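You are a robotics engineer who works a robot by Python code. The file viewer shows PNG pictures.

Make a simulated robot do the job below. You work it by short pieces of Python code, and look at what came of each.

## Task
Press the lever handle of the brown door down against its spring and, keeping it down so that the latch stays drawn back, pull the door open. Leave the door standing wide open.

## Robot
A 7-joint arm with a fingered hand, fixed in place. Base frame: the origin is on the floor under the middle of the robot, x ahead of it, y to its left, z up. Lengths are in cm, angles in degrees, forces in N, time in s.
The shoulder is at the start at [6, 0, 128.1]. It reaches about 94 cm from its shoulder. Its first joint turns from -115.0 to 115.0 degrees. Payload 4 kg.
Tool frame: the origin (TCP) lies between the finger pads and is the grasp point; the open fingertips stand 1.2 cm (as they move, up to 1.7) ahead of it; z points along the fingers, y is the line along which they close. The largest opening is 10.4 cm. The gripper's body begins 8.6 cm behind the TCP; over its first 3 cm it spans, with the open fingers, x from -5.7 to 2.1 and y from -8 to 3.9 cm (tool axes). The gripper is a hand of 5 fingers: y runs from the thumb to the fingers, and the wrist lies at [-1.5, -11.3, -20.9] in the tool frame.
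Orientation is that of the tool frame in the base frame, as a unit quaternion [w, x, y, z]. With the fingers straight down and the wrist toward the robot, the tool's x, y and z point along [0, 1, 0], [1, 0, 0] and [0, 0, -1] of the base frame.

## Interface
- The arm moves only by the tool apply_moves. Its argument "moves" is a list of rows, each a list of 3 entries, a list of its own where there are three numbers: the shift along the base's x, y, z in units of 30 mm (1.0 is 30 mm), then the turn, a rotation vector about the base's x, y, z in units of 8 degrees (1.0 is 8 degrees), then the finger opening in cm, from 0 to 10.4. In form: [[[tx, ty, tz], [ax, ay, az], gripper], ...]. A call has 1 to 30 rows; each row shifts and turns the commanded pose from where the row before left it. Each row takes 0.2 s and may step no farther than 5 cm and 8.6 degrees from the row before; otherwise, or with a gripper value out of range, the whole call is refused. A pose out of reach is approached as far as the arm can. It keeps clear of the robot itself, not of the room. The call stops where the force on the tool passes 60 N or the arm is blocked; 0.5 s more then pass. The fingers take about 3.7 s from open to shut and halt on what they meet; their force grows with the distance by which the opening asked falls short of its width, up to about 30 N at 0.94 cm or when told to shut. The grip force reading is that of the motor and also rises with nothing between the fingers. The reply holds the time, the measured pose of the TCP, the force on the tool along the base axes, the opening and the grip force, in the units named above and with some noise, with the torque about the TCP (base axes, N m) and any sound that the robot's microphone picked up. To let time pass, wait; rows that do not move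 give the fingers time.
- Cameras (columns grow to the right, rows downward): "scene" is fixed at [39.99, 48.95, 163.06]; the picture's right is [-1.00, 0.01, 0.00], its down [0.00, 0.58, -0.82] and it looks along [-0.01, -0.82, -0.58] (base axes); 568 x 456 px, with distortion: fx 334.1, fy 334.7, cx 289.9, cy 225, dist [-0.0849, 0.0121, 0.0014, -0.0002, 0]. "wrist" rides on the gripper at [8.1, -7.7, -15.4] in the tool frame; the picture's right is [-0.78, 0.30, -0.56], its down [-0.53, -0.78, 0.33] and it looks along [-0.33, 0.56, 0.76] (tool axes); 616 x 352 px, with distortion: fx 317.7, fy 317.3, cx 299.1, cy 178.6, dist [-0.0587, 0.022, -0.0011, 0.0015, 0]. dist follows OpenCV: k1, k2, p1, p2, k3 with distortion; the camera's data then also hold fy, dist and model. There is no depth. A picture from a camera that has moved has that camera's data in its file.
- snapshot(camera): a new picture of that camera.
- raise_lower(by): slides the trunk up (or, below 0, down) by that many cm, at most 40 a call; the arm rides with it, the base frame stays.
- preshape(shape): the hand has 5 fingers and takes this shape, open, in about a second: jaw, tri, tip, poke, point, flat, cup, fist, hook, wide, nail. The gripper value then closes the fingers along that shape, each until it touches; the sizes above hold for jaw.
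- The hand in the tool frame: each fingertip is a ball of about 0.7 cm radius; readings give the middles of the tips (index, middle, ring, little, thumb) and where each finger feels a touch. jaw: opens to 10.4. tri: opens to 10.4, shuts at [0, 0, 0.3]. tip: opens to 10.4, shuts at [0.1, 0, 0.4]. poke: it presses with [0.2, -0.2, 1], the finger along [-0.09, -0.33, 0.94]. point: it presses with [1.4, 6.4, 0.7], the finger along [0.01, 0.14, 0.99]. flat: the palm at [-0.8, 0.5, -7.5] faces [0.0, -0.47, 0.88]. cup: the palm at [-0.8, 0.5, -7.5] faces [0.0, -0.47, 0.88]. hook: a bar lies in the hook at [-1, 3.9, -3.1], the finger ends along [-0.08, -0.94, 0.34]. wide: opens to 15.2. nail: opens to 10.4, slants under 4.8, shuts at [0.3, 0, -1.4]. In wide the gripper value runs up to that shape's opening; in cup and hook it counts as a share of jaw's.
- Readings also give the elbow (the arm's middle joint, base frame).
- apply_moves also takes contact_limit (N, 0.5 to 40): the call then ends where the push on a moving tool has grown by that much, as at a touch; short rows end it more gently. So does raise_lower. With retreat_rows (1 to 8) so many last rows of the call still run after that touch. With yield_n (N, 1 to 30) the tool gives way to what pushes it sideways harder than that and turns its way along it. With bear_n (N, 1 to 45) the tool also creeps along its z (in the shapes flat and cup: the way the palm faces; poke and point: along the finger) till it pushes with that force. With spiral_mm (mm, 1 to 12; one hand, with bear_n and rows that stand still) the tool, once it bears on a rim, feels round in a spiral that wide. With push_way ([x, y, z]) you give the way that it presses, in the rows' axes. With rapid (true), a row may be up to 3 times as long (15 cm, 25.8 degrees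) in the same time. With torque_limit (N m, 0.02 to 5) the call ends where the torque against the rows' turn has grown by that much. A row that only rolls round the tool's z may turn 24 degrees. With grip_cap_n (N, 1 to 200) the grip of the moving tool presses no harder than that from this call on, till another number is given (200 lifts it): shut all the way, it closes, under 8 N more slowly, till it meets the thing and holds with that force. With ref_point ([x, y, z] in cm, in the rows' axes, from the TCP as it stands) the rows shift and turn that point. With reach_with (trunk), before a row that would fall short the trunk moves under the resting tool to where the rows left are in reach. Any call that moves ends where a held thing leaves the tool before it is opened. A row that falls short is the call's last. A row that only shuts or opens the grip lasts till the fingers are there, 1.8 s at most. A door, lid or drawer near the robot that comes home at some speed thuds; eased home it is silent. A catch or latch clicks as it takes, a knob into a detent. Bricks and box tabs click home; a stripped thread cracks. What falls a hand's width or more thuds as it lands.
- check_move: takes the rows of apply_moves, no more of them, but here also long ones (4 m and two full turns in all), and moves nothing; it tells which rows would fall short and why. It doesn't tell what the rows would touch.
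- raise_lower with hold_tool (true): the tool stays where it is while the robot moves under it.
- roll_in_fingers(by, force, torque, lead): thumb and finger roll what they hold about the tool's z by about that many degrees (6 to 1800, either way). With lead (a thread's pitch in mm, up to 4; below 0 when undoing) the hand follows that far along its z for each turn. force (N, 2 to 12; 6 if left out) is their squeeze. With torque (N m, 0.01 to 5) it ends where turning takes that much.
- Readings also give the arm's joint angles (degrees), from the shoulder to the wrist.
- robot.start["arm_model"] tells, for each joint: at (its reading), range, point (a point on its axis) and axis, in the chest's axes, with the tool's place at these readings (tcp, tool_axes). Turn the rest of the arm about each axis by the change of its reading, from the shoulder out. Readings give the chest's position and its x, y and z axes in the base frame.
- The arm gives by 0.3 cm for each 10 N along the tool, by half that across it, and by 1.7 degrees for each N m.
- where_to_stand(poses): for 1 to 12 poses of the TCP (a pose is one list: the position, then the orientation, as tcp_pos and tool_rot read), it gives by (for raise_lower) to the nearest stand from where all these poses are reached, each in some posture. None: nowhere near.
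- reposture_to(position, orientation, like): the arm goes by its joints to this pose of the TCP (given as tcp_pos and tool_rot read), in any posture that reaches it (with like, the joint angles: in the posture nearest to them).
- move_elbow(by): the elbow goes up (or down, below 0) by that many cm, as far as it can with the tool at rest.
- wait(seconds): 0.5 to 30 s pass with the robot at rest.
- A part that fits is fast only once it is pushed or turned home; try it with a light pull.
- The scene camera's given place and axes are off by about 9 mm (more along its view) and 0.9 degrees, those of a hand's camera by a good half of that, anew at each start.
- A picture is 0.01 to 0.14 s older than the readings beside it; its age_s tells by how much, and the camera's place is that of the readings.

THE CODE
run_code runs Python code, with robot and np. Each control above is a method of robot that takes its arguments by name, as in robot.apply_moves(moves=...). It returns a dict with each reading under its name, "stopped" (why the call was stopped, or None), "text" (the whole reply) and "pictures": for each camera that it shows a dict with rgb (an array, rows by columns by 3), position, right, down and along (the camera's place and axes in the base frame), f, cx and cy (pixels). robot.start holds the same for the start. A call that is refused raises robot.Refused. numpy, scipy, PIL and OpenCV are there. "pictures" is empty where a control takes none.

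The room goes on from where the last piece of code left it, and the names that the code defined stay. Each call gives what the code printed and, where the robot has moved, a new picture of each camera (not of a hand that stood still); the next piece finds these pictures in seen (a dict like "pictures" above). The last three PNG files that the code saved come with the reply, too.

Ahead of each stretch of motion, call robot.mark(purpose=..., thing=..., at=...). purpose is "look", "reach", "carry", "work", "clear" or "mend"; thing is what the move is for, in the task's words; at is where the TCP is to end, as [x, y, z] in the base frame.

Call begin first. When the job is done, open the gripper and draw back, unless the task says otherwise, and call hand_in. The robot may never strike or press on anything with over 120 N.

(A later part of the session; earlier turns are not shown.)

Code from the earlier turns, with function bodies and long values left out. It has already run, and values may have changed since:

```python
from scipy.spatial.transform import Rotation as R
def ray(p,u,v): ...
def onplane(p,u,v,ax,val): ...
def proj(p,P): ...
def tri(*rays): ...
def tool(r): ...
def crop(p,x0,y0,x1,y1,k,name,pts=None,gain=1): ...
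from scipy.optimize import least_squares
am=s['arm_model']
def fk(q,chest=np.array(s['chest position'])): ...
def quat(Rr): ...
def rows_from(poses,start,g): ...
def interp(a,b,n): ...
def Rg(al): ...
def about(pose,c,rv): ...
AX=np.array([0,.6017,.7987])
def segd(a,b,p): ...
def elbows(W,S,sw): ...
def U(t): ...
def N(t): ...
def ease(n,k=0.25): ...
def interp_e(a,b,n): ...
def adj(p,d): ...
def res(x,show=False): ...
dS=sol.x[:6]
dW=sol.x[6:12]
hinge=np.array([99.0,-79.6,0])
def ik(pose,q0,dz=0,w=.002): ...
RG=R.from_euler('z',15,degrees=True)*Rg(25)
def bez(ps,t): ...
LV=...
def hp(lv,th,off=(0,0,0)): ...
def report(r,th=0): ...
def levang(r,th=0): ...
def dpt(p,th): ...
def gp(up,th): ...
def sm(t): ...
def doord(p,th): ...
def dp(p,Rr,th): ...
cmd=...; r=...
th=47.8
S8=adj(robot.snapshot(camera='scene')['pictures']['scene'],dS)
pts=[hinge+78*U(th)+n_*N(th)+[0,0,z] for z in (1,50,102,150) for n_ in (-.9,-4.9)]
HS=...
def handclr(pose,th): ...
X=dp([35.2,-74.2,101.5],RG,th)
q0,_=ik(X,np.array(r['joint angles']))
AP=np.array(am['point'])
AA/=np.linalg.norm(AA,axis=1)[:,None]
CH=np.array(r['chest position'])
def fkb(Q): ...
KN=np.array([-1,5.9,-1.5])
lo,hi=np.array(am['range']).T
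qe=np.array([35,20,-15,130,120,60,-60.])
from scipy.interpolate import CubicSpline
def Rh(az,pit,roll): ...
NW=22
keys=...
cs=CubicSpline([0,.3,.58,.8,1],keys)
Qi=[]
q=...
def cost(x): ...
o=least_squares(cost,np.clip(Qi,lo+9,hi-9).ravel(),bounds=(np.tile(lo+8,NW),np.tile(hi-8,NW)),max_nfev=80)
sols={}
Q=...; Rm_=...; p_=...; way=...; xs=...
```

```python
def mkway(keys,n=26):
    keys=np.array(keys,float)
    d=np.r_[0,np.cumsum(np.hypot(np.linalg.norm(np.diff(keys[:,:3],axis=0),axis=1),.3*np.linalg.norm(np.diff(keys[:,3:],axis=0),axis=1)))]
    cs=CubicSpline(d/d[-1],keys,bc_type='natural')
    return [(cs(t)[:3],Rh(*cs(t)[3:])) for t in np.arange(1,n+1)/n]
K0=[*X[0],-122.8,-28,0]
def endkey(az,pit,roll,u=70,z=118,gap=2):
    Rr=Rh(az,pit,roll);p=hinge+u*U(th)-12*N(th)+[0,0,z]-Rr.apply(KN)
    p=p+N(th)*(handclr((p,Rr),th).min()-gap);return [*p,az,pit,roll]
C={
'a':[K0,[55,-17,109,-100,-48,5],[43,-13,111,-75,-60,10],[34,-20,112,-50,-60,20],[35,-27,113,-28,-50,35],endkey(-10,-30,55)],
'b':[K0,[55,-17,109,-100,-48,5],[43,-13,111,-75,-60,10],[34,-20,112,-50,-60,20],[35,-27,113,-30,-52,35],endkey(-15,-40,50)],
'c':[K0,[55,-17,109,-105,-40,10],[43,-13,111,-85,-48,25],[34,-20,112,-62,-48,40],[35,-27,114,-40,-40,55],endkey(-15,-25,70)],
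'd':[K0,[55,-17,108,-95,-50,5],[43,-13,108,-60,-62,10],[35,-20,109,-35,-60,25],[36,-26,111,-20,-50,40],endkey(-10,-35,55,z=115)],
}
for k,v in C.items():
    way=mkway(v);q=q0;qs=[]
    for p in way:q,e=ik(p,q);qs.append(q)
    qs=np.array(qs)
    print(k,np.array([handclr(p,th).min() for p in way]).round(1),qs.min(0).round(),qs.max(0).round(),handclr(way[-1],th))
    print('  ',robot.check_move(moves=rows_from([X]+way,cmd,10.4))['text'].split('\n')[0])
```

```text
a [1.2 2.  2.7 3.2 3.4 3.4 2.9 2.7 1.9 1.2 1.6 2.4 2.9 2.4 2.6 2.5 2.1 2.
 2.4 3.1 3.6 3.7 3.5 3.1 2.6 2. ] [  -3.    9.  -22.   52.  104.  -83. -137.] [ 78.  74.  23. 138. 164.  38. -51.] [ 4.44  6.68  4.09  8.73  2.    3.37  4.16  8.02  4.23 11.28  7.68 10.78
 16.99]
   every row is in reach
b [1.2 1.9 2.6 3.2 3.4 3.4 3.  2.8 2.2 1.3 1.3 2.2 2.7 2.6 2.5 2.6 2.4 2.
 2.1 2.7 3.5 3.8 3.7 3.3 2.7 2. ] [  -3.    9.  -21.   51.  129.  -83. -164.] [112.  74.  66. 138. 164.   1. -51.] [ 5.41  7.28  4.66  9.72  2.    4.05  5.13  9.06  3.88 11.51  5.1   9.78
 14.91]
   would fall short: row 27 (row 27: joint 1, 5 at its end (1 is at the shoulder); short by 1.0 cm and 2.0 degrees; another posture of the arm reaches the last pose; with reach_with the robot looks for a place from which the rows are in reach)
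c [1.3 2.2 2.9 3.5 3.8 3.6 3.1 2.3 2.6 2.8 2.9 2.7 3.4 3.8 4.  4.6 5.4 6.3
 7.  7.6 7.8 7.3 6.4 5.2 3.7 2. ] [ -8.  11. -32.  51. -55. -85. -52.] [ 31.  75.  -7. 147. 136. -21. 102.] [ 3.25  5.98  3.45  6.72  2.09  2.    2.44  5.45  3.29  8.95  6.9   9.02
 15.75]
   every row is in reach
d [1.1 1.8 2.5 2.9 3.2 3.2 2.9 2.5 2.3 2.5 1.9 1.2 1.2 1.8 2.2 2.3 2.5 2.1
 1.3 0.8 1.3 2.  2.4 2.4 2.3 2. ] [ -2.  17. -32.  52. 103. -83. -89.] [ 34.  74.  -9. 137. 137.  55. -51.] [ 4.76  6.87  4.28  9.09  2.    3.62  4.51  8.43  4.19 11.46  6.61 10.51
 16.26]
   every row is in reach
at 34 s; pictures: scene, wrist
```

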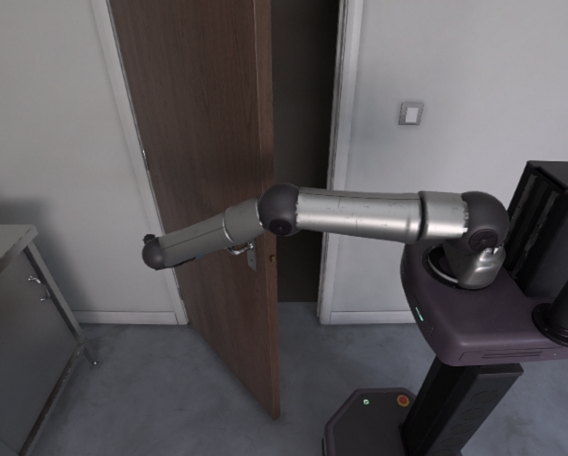

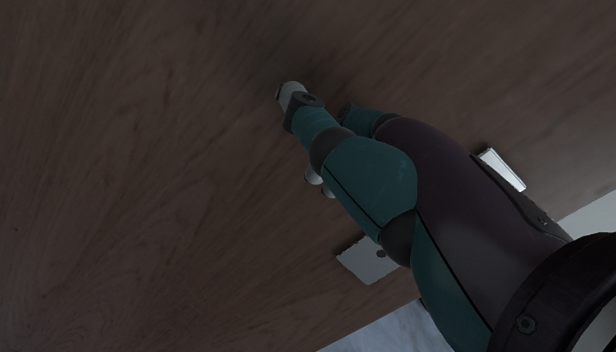

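```python
def pushpose(t,az,pit,roll,u=70,z=116,gap=0):
    Rr=Rh(az,pit,roll);p=hinge+u*U(t)-12*N(t)+[0,0,z]-Rr.apply(KN)
    return p+N(t)*(handclr((p,Rr),t).min()-gap),Rr
C={
'e':[K0,[55.5,-15.5,108.5,-95,-48,7],[42.5,-10.5,109,-62,-58,18],[33,-18.5,110,-38,-55,38],[35,-26,112.5,-22,-42,56],endkey(-8,-25,72,z=116)],
'f':[K0,[55.5,-15.5,108.5,-95,-50,5],[42.5,-10.5,109,-60,-61,14],[32.5,-18.5,110,-35,-58,33],[35,-26,112.5,-20,-45,54],endkey(-8,-27,72,z=116)],
}
for k,v in C.items():
    way=mkway(v,24);q=q0;qs=[]
    push=[pushpose(t,-8+5*f,-25+10*f,72) for f in np.linspace(.2,1,5) for t in [th+(89-th)*f]]
    for p in way+push:q,e=ik(p,q);qs.append(q)
    qs=np.array(qs);rr=rows_from(way,X,10.4)
    print(k,np.array([handclr(p,th).min() for p in way]).round(1),qs.min(0).round(),qs.max(0).round(),handclr(way[-1],th),max(np.linalg.norm(a[0])*3 for a in rr),max(np.linalg.norm(a[1])*8 for a in rr))
    print(np.array([((p[0]+p[1].apply(HS[:,:3]))[:,2]-HS[:,3]).min() for p in way]).round(1))
    print('  ',robot.check_move(moves=rows_from([X]+way+push,cmd,10.4))['text'].split('\n')[0])
```

```text
e [1.5 2.6 3.6 4.3 4.5 4.4 4.4 4.2 3.7 3.6 4.1 5.  5.4 5.1 5.  4.4 4.2 4.4
 5.  5.5 5.3 4.6 3.4 2. ] [ -5.  12. -26.  53. -65. -82. -52.] [ 40.  73.   1. 145. 137.  -9. 102.] [ 2.96  5.72  3.23  6.65  2.04  2.    2.36  5.58  3.83  9.49  7.78  9.84
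 16.59] 2.8533093221445713 5.684452794419116
[104.4 105.6 106.7 107.7 108.4 108.9 109.2 109.2 109.1 108.9 108.7 108.6
 108.5 108.6 108.8 109.1 109.6 110.2 110.7 111.1 111.5 111.9 112.4 113. ]
   every row is in reach
f [1.5 2.6 3.6 4.2 4.4 4.3 4.2 4.4 3.8 3.5 3.7 4.5 5.2 5.4 5.3 4.6 4.  4.
 4.4 4.9 4.8 4.2 3.2 2. ] [ -4.  11. -18.  53. -72. -82. -62.] [ 51.  73.  11. 143. 138.  -4. 101.] [ 3.06  5.79  3.28  6.8   2.    2.07  2.47  5.73  3.78  9.58  7.35  9.74
 16.34] 2.8874358523649364 5.976547727915938
[104.4 105.6 106.7 107.7 108.4 108.9 109.1 109.1 109.  108.8 108.5 108.4
 108.4 108.5 108.7 109.1 109.6 110.2 110.8 111.3 111.7 112.1 112.6 113.1]
   every row is in reach
at 34 s; pictures: scene, wrist
```

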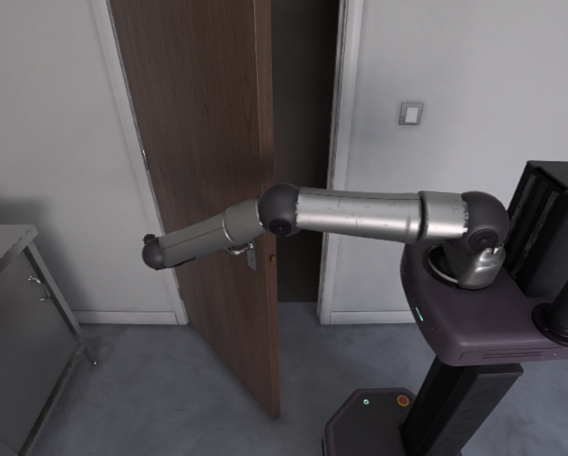

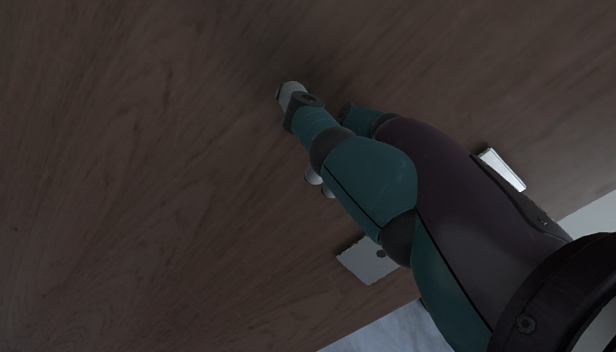

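```python
way=mkway(C['e'],24)
print(about(cmd,hinge,[0,0,th])[0])
out=[dp(p,RG,th) for p in ([35.6,-73.55,97.05],[35.6,-73.95,97.2],[35.6,-74.25,97.6],[35.5,-74.45,98.2],[35.5,-74.5,99.0],[35.4,-74.45,100.1])]+[X]+way[:2]
robot.mark(purpose="clear",thing="lever handle of the brown door",at=list(map(float,out[-1][0])))
r=robot.apply_moves(moves=rows_from(out,cmd,10.4));print(r['text']);cmd=out[-1];report(r,th)
wr9=robot.snapshot(camera='wrist')['pictures']['wrist'];W=adj(wr9,dW)
pts=[dpt(LV[i],t) for i in (0,2,4,5) for t in (th-.5,th,th+.5)]
crop(W,200,100,460,330,4,'a.png',proj(W,np.array(pts)),1.8)
```

```text
[ 35.79 -73.16  97.  ]
clock: 37.3
tcp_pos: [59.08, -23.61, 104.54]
tool_rot: [0.144, 0.965, -0.218, -0.029]
wrist_force: [0.1, 0.8, 0.6]
moment: [-0.02, 0.0, -0.06]
width: 3.98
finger_force: 0.0
shape: hook
fingertips: [[0.83, 3.28, -1.71], [-1.05, 3.66, -1.05], [-2.92, 3.16, -1.6], [-4.64, 2.13, -3.02], [4.98, 4.87, -4.05]]
joint angles: [2.4, 65.1, -9.8, 63.6, 136.8, -76.4, -52.1]
elbow: [37.94, -1.14, 143.02]
joints allow a turn about the tool's z of: [60.0, -100.0]
trunk travel left (down, up): [-86.2, 12.8]
chest position: [0.22, 0.1, 128.13]
chest axes: [[1.0, 0.0, -0.0022], [0.0, 1.0, -0.0003], [0.0022, 0.0003, 1.0]]
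spindle torque -0.05 F u,n,z [0.53 0.61 0.6 ] err [-0.23  0.31  0.14] [1.33 0.94 0.06]
at 37 s; pictures: scene, wrist, a.png
```

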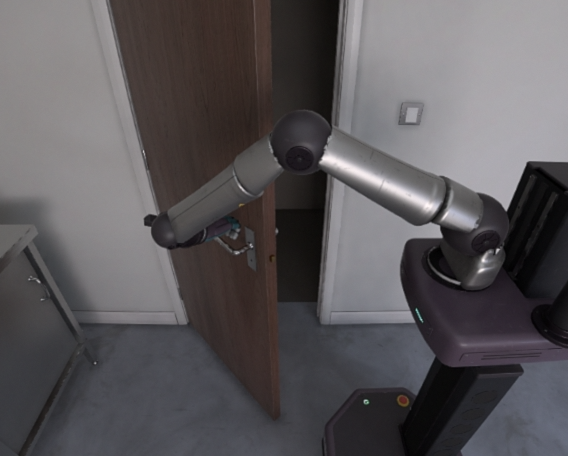

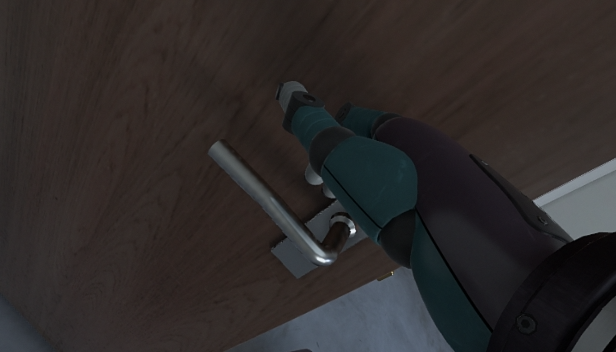

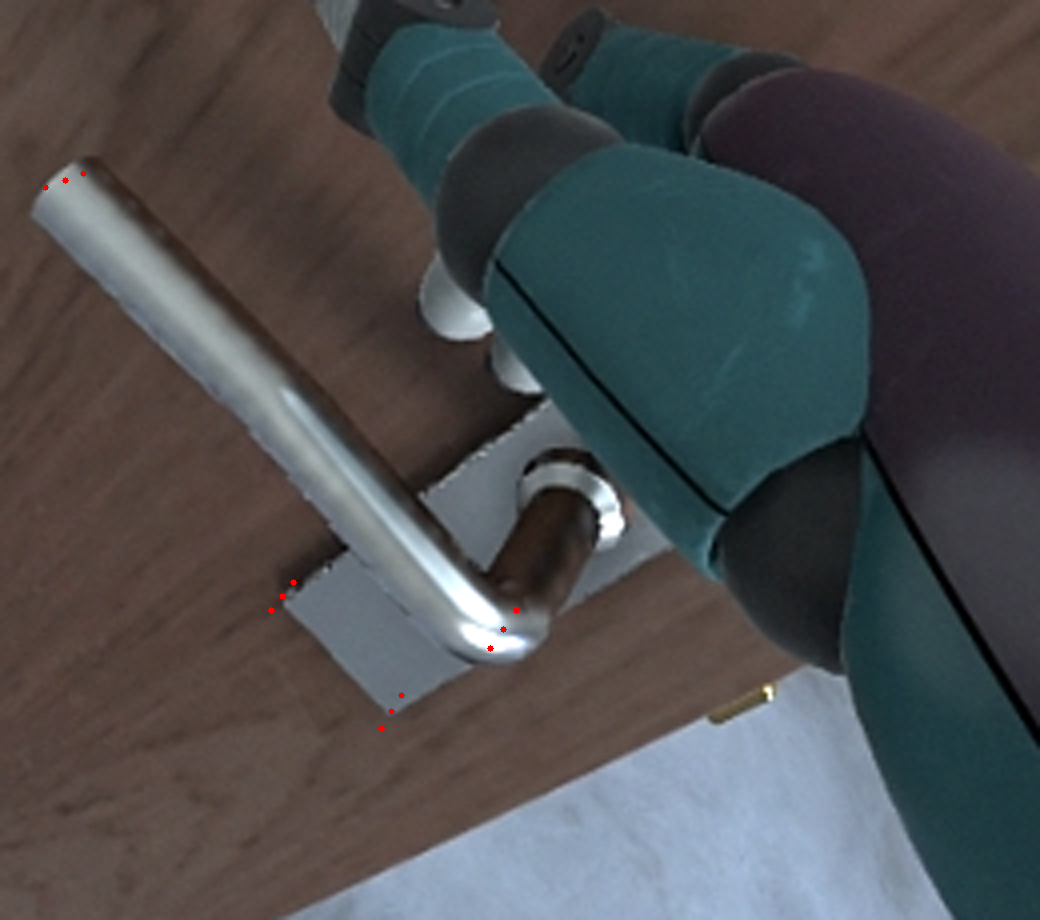

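```python
cmd=tool(r)
rows=rows_from(way[2:],cmd,10.4)
push=[pushpose(t,-8+5*f,-25+10*f,72) for f in np.linspace(.2,1,5) for t in [th+(89-th)*f]]
c=robot.check_move(moves=rows_from(way[2:]+push,cmd,10.4))['text'];print(c)
if c.startswith('every'):
    robot.mark(purpose="reach",thing="brown door",at=list(map(float,way[-1][0])))
    r=robot.apply_moves(moves=rows);print(r['text']);cmd=way[-1];report(r,th)
    S9=adj(robot.snapshot(camera='scene')['pictures']['scene'],dS)
    pts=[hinge+78*U(th)+n_*N(th)+[0,0,z] for z in (1,50,102,150) for n_ in (-.9,-4.9)]
    crop(S9,200,100,440,440,3,'a.png',proj(S9,np.array(pts)),1.8)
```

```text
every row is in reach
fingertips at the last pose, as now bent (base frame): [[90.6, -7.4, 117.4], [90.9, -7.9, 115.5], [89.6, -8.3, 114.0], [87.5, -8.8, 112.8], [90.8, -8.6, 122.3]]
clock: 43.1
tcp_pos: [43.73, -28.01, 116.22]
tool_rot: [-0.148, 0.835, 0.236, 0.475]
wrist_force: [-0.1, -0.5, 0.3]
moment: [0.02, 0.0, 0.01]
width: 3.98
finger_force: 0.1
shape: hook
fingertips: [[0.83, 3.28, -1.71], [-1.05, 3.66, -1.05], [-2.92, 3.16, -1.6], [-4.64, 2.13, -3.02], [4.98, 4.87, -4.05]]
joint angles: [94.2, 38.8, 38.1, 124.3, -67.3, -34.4, 83.6]
elbow: [4.21, -22.12, 155.66]
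joints allow a turn about the tool's z of: [20.0, -340.0]
trunk travel left (down, up): [-86.2, 12.8]
chest position: [0.03, -0.06, 128.13]
chest axes: [[1.0, 0.0, -0.0004], [0.0, 1.0, 0.0007], [0.0004, -0.0007, 1.0]]
spindle torque 0.07 F u,n,z [-0.3  -0.41  0.3 ] err [ 0.04 -0.19 -0.06] [-0.33 -0.29 -0.22]
at 43 s; pictures: scene, wrist, a.png
```

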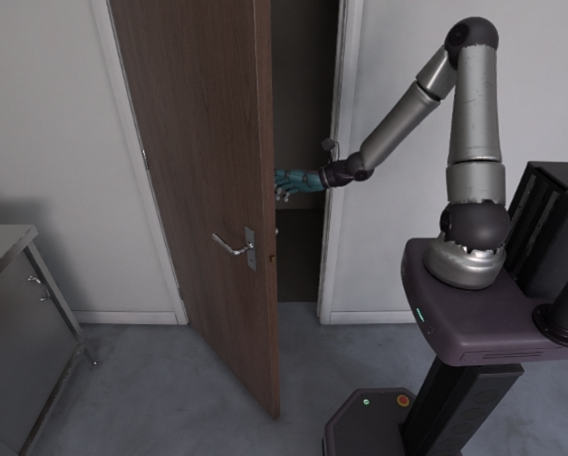

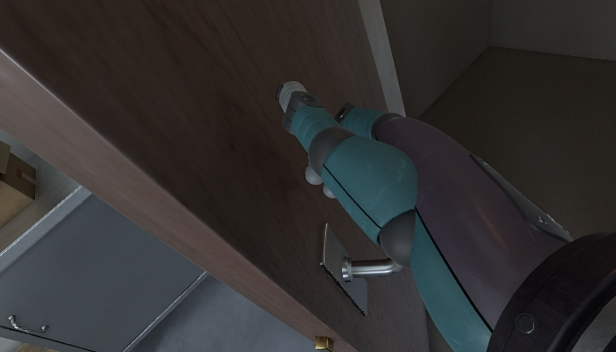

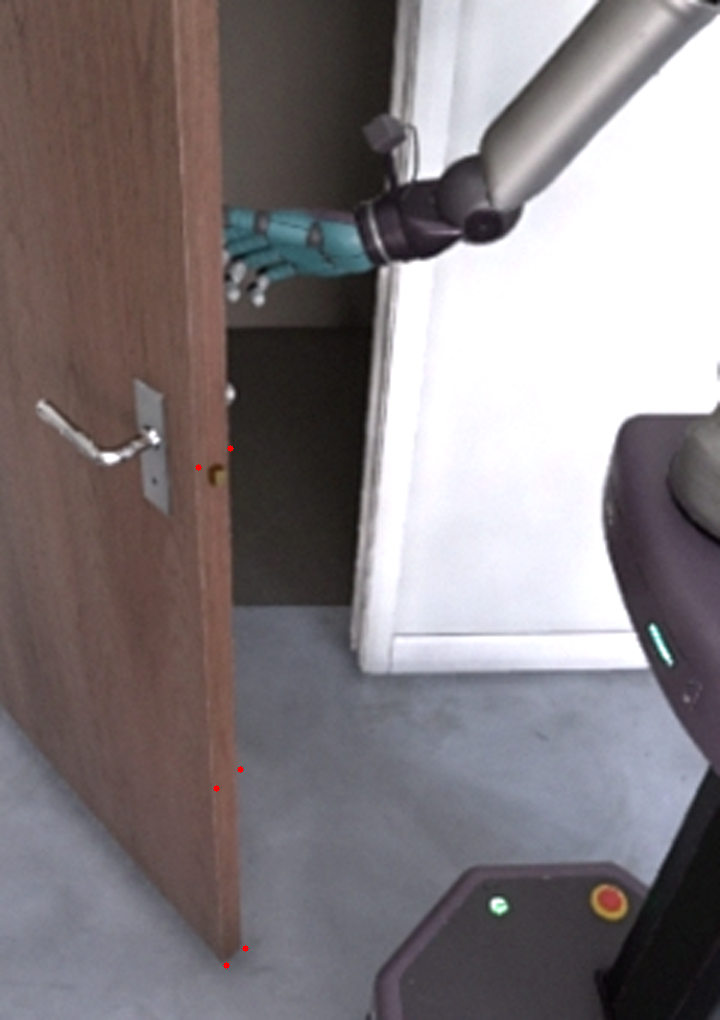

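```python
v=np.r_[[.4]*4,.45,.6,.8,1.0,1.25,1.5,1.7,1.9,[2.0]*7,1.9,1.8,1.65,1.5,1.3,1.15,1.0,.8,.65,.5,.3]
t0=th-1.64;ts=t0+np.cumsum(v)*(86-t0)/v.sum();print(len(v),v.sum(),86-t0)
poses=[pushpose(t,-8+5*f,-25+10*f,72) for t in ts for f in [(t-t0)/(86-t0)]]
rows=rows_from(poses,cmd,10.4)
c=robot.check_move(moves=rows)['text'];print(c,rows[0])
if c.startswith('every'):
    robot.mark(purpose="work",thing="brown door",at=list(map(float,poses[-1][0])))
    r=robot.apply_moves(moves=rows);print(r['text']);cmd=poses[-1];report(r,86)
    S10=adj(robot.snapshot(camera='scene')['pictures']['scene'],dS)
    pts=[hinge+78*U(t)-4.9*N(t)+[0,0,z] for z in (30,60,102) for t in (84,86,88,90)]
    crop(S10,0,100,340,456,3,'a.png',proj(S10,np.array(pts)),1.8)
```

```text
30 37.349999999999994 39.84
every row is in reach
fingertips at the last pose, as now bent (base frame): [[87.0, -7.9, 117.5], [87.3, -8.4, 115.6], [86.0, -8.8, 114.0], [83.9, -9.3, 112.8], [87.2, -9.1, 122.4]] [[0.15154916058294768, 0.06498035158831783, -0.0015347559300333085], [-0.001856898904580058, -0.013257470293204718, 0.006693438479603472], 10.4]
clock: 50.4
tcp_pos: [86.13, -4.6, 115.89]
tool_rot: [-0.142, 0.781, 0.287, 0.536]
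wrist_force: [-0.5, 0.4, -0.6]
moment: [0.0, 0.03, 0.0]
width: 3.98
finger_force: 0.1
shape: hook
fingertips: [[0.71, 3.27, -1.62], [-1.1, 3.71, -0.99], [-2.92, 3.16, -1.6], [-4.64, 2.13, -3.02], [4.92, 4.8, -4.14]]
joint angles: [23.6, 65.6, 29.7, 69.4, 1.3, -25.5, 43.0]
elbow: [35.27, -12.87, 142.54]
joints allow a turn about the tool's z of: [30.0, -110.0]
trunk travel left (down, up): [-86.2, 12.8]
chest position: [0.25, -0.01, 128.24]
chest axes: [[1.0, 0.0, -0.0022], [0.0, 1.0, 0.0], [0.0022, 0.0, 1.0]]
spindle torque -0.08 F u,n,z [ 0.43 -0.47 -0.6 ] err [ 0.17 -0.18  0.04] [-0.1  -0.17 -0.26]
at 50 s; pictures: scene, wrist, a.png
```

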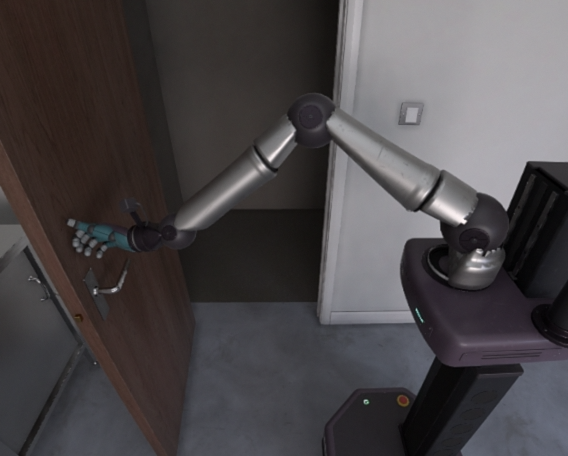

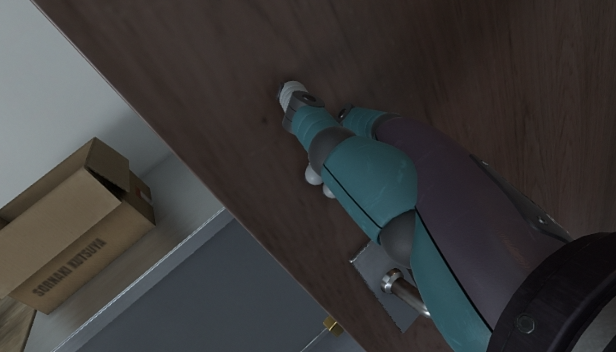

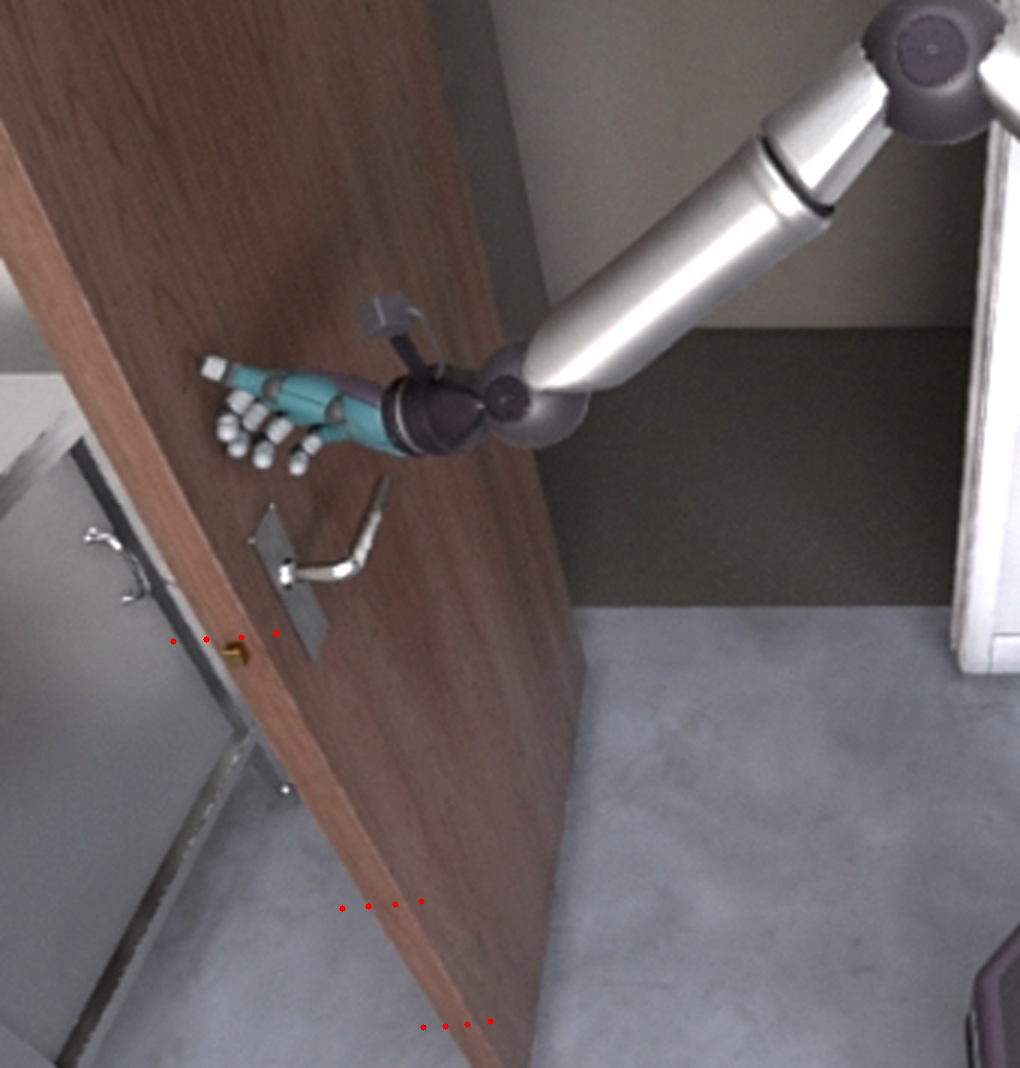

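```python
end=(cmd[0]+[-22,-2,1],cmd[1])
rows=rows_from(interp_e(cmd,end,9),cmd,10.4)
c=robot.check_move(moves=rows)['text'];print(c)
if c.startswith('every'):
    robot.mark(purpose="clear",thing="brown door",at=list(map(float,end[0])))
    r=robot.apply_moves(moves=rows);print(r['text']);cmd=end
    S11=adj(robot.snapshot(camera='scene')['pictures']['scene'],dS)
    crop(S11,0,100,340,456,3,'a.png',proj(S11,np.array(pts)),1.8)
```

```text
every row is in reach
fingertips at the last pose, as now bent (base frame): [[65.1, -9.9, 118.4], [65.3, -10.4, 116.5], [64.0, -10.8, 115.0], [61.9, -11.3, 113.8], [65.1, -11.2, 123.3]]
clock: 52.7
tcp_pos: [64.14, -6.62, 116.85]
tool_rot: [-0.142, 0.781, 0.287, 0.536]
wrist_force: [-0.3, 0.9, -0.8]
moment: [0.03, -0.02, -0.03]
width: 3.98
finger_force: 0.0
shape: hook
fingertips: [[0.71, 3.27, -1.62], [-1.1, 3.71, -0.99], [-2.92, 3.16, -1.6], [-4.64, 2.13, -3.02], [4.92, 4.8, -4.14]]
joint angles: [43.8, 46.7, 34.5, 117.0, -9.5, -48.7, 50.6]
elbow: [24.26, -17.52, 152.01]
joints allow a turn about the tool's z of: [210.0, -300.0]
trunk travel left (down, up): [-86.2, 12.8]
chest position: [0.15, -0.05, 128.13]
chest axes: [[1.0, 0.0, -0.0013], [0.0, 1.0, 0.0001], [0.0013, -0.0001, 1.0]]
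at 53 s; pictures: scene, wrist, a.png
```

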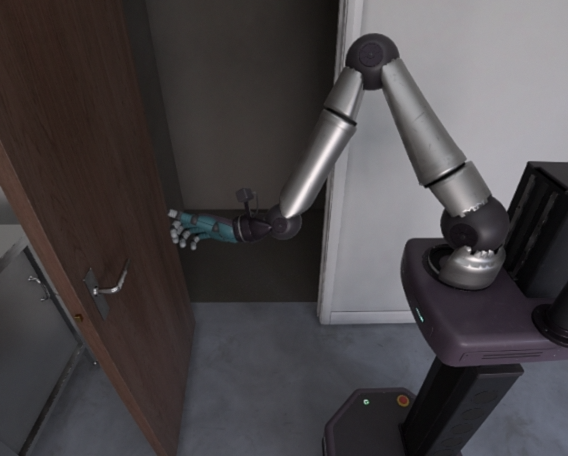

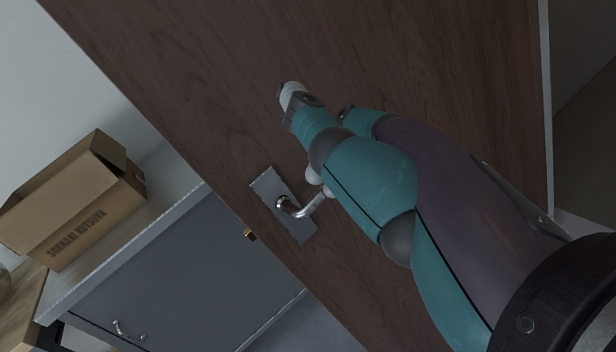

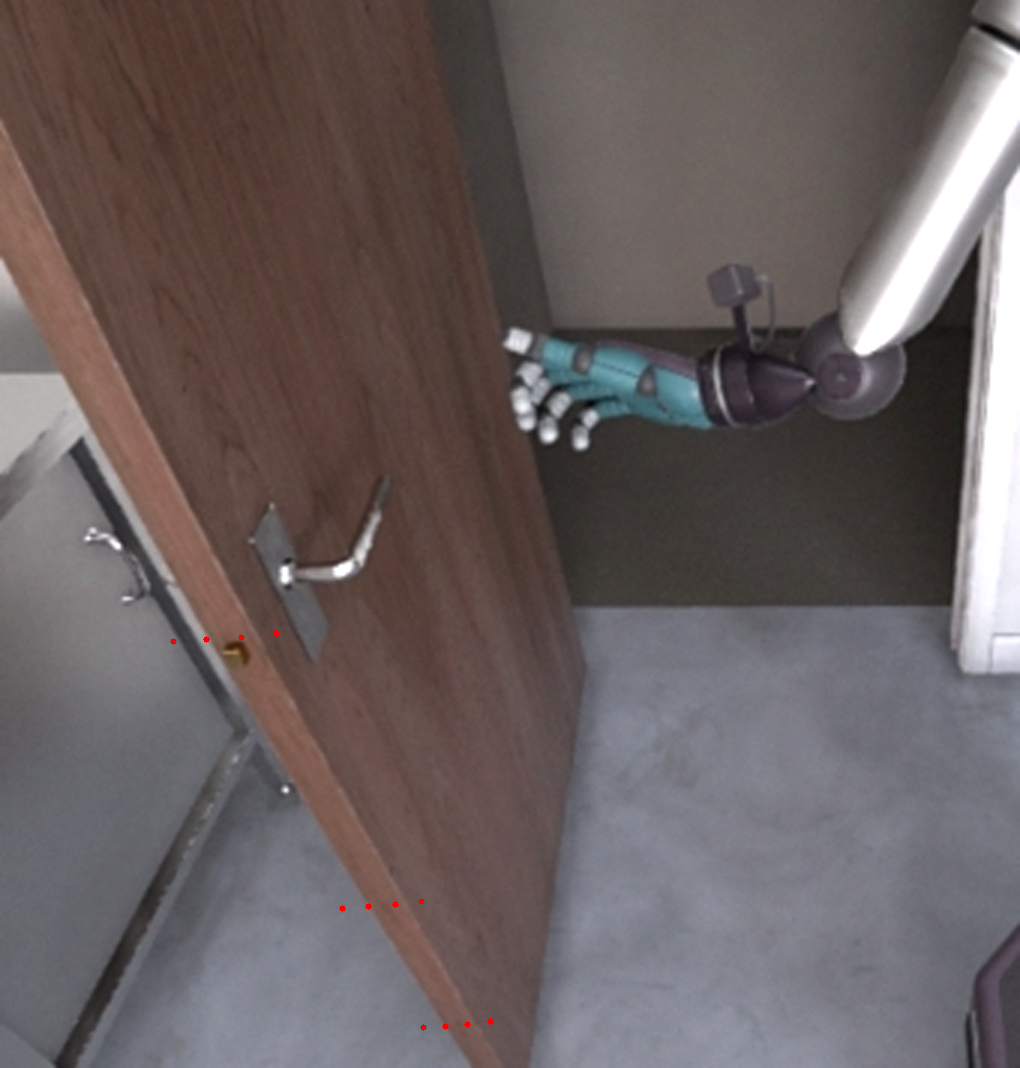

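Request:
hand_in()

```text
Handed in.
```

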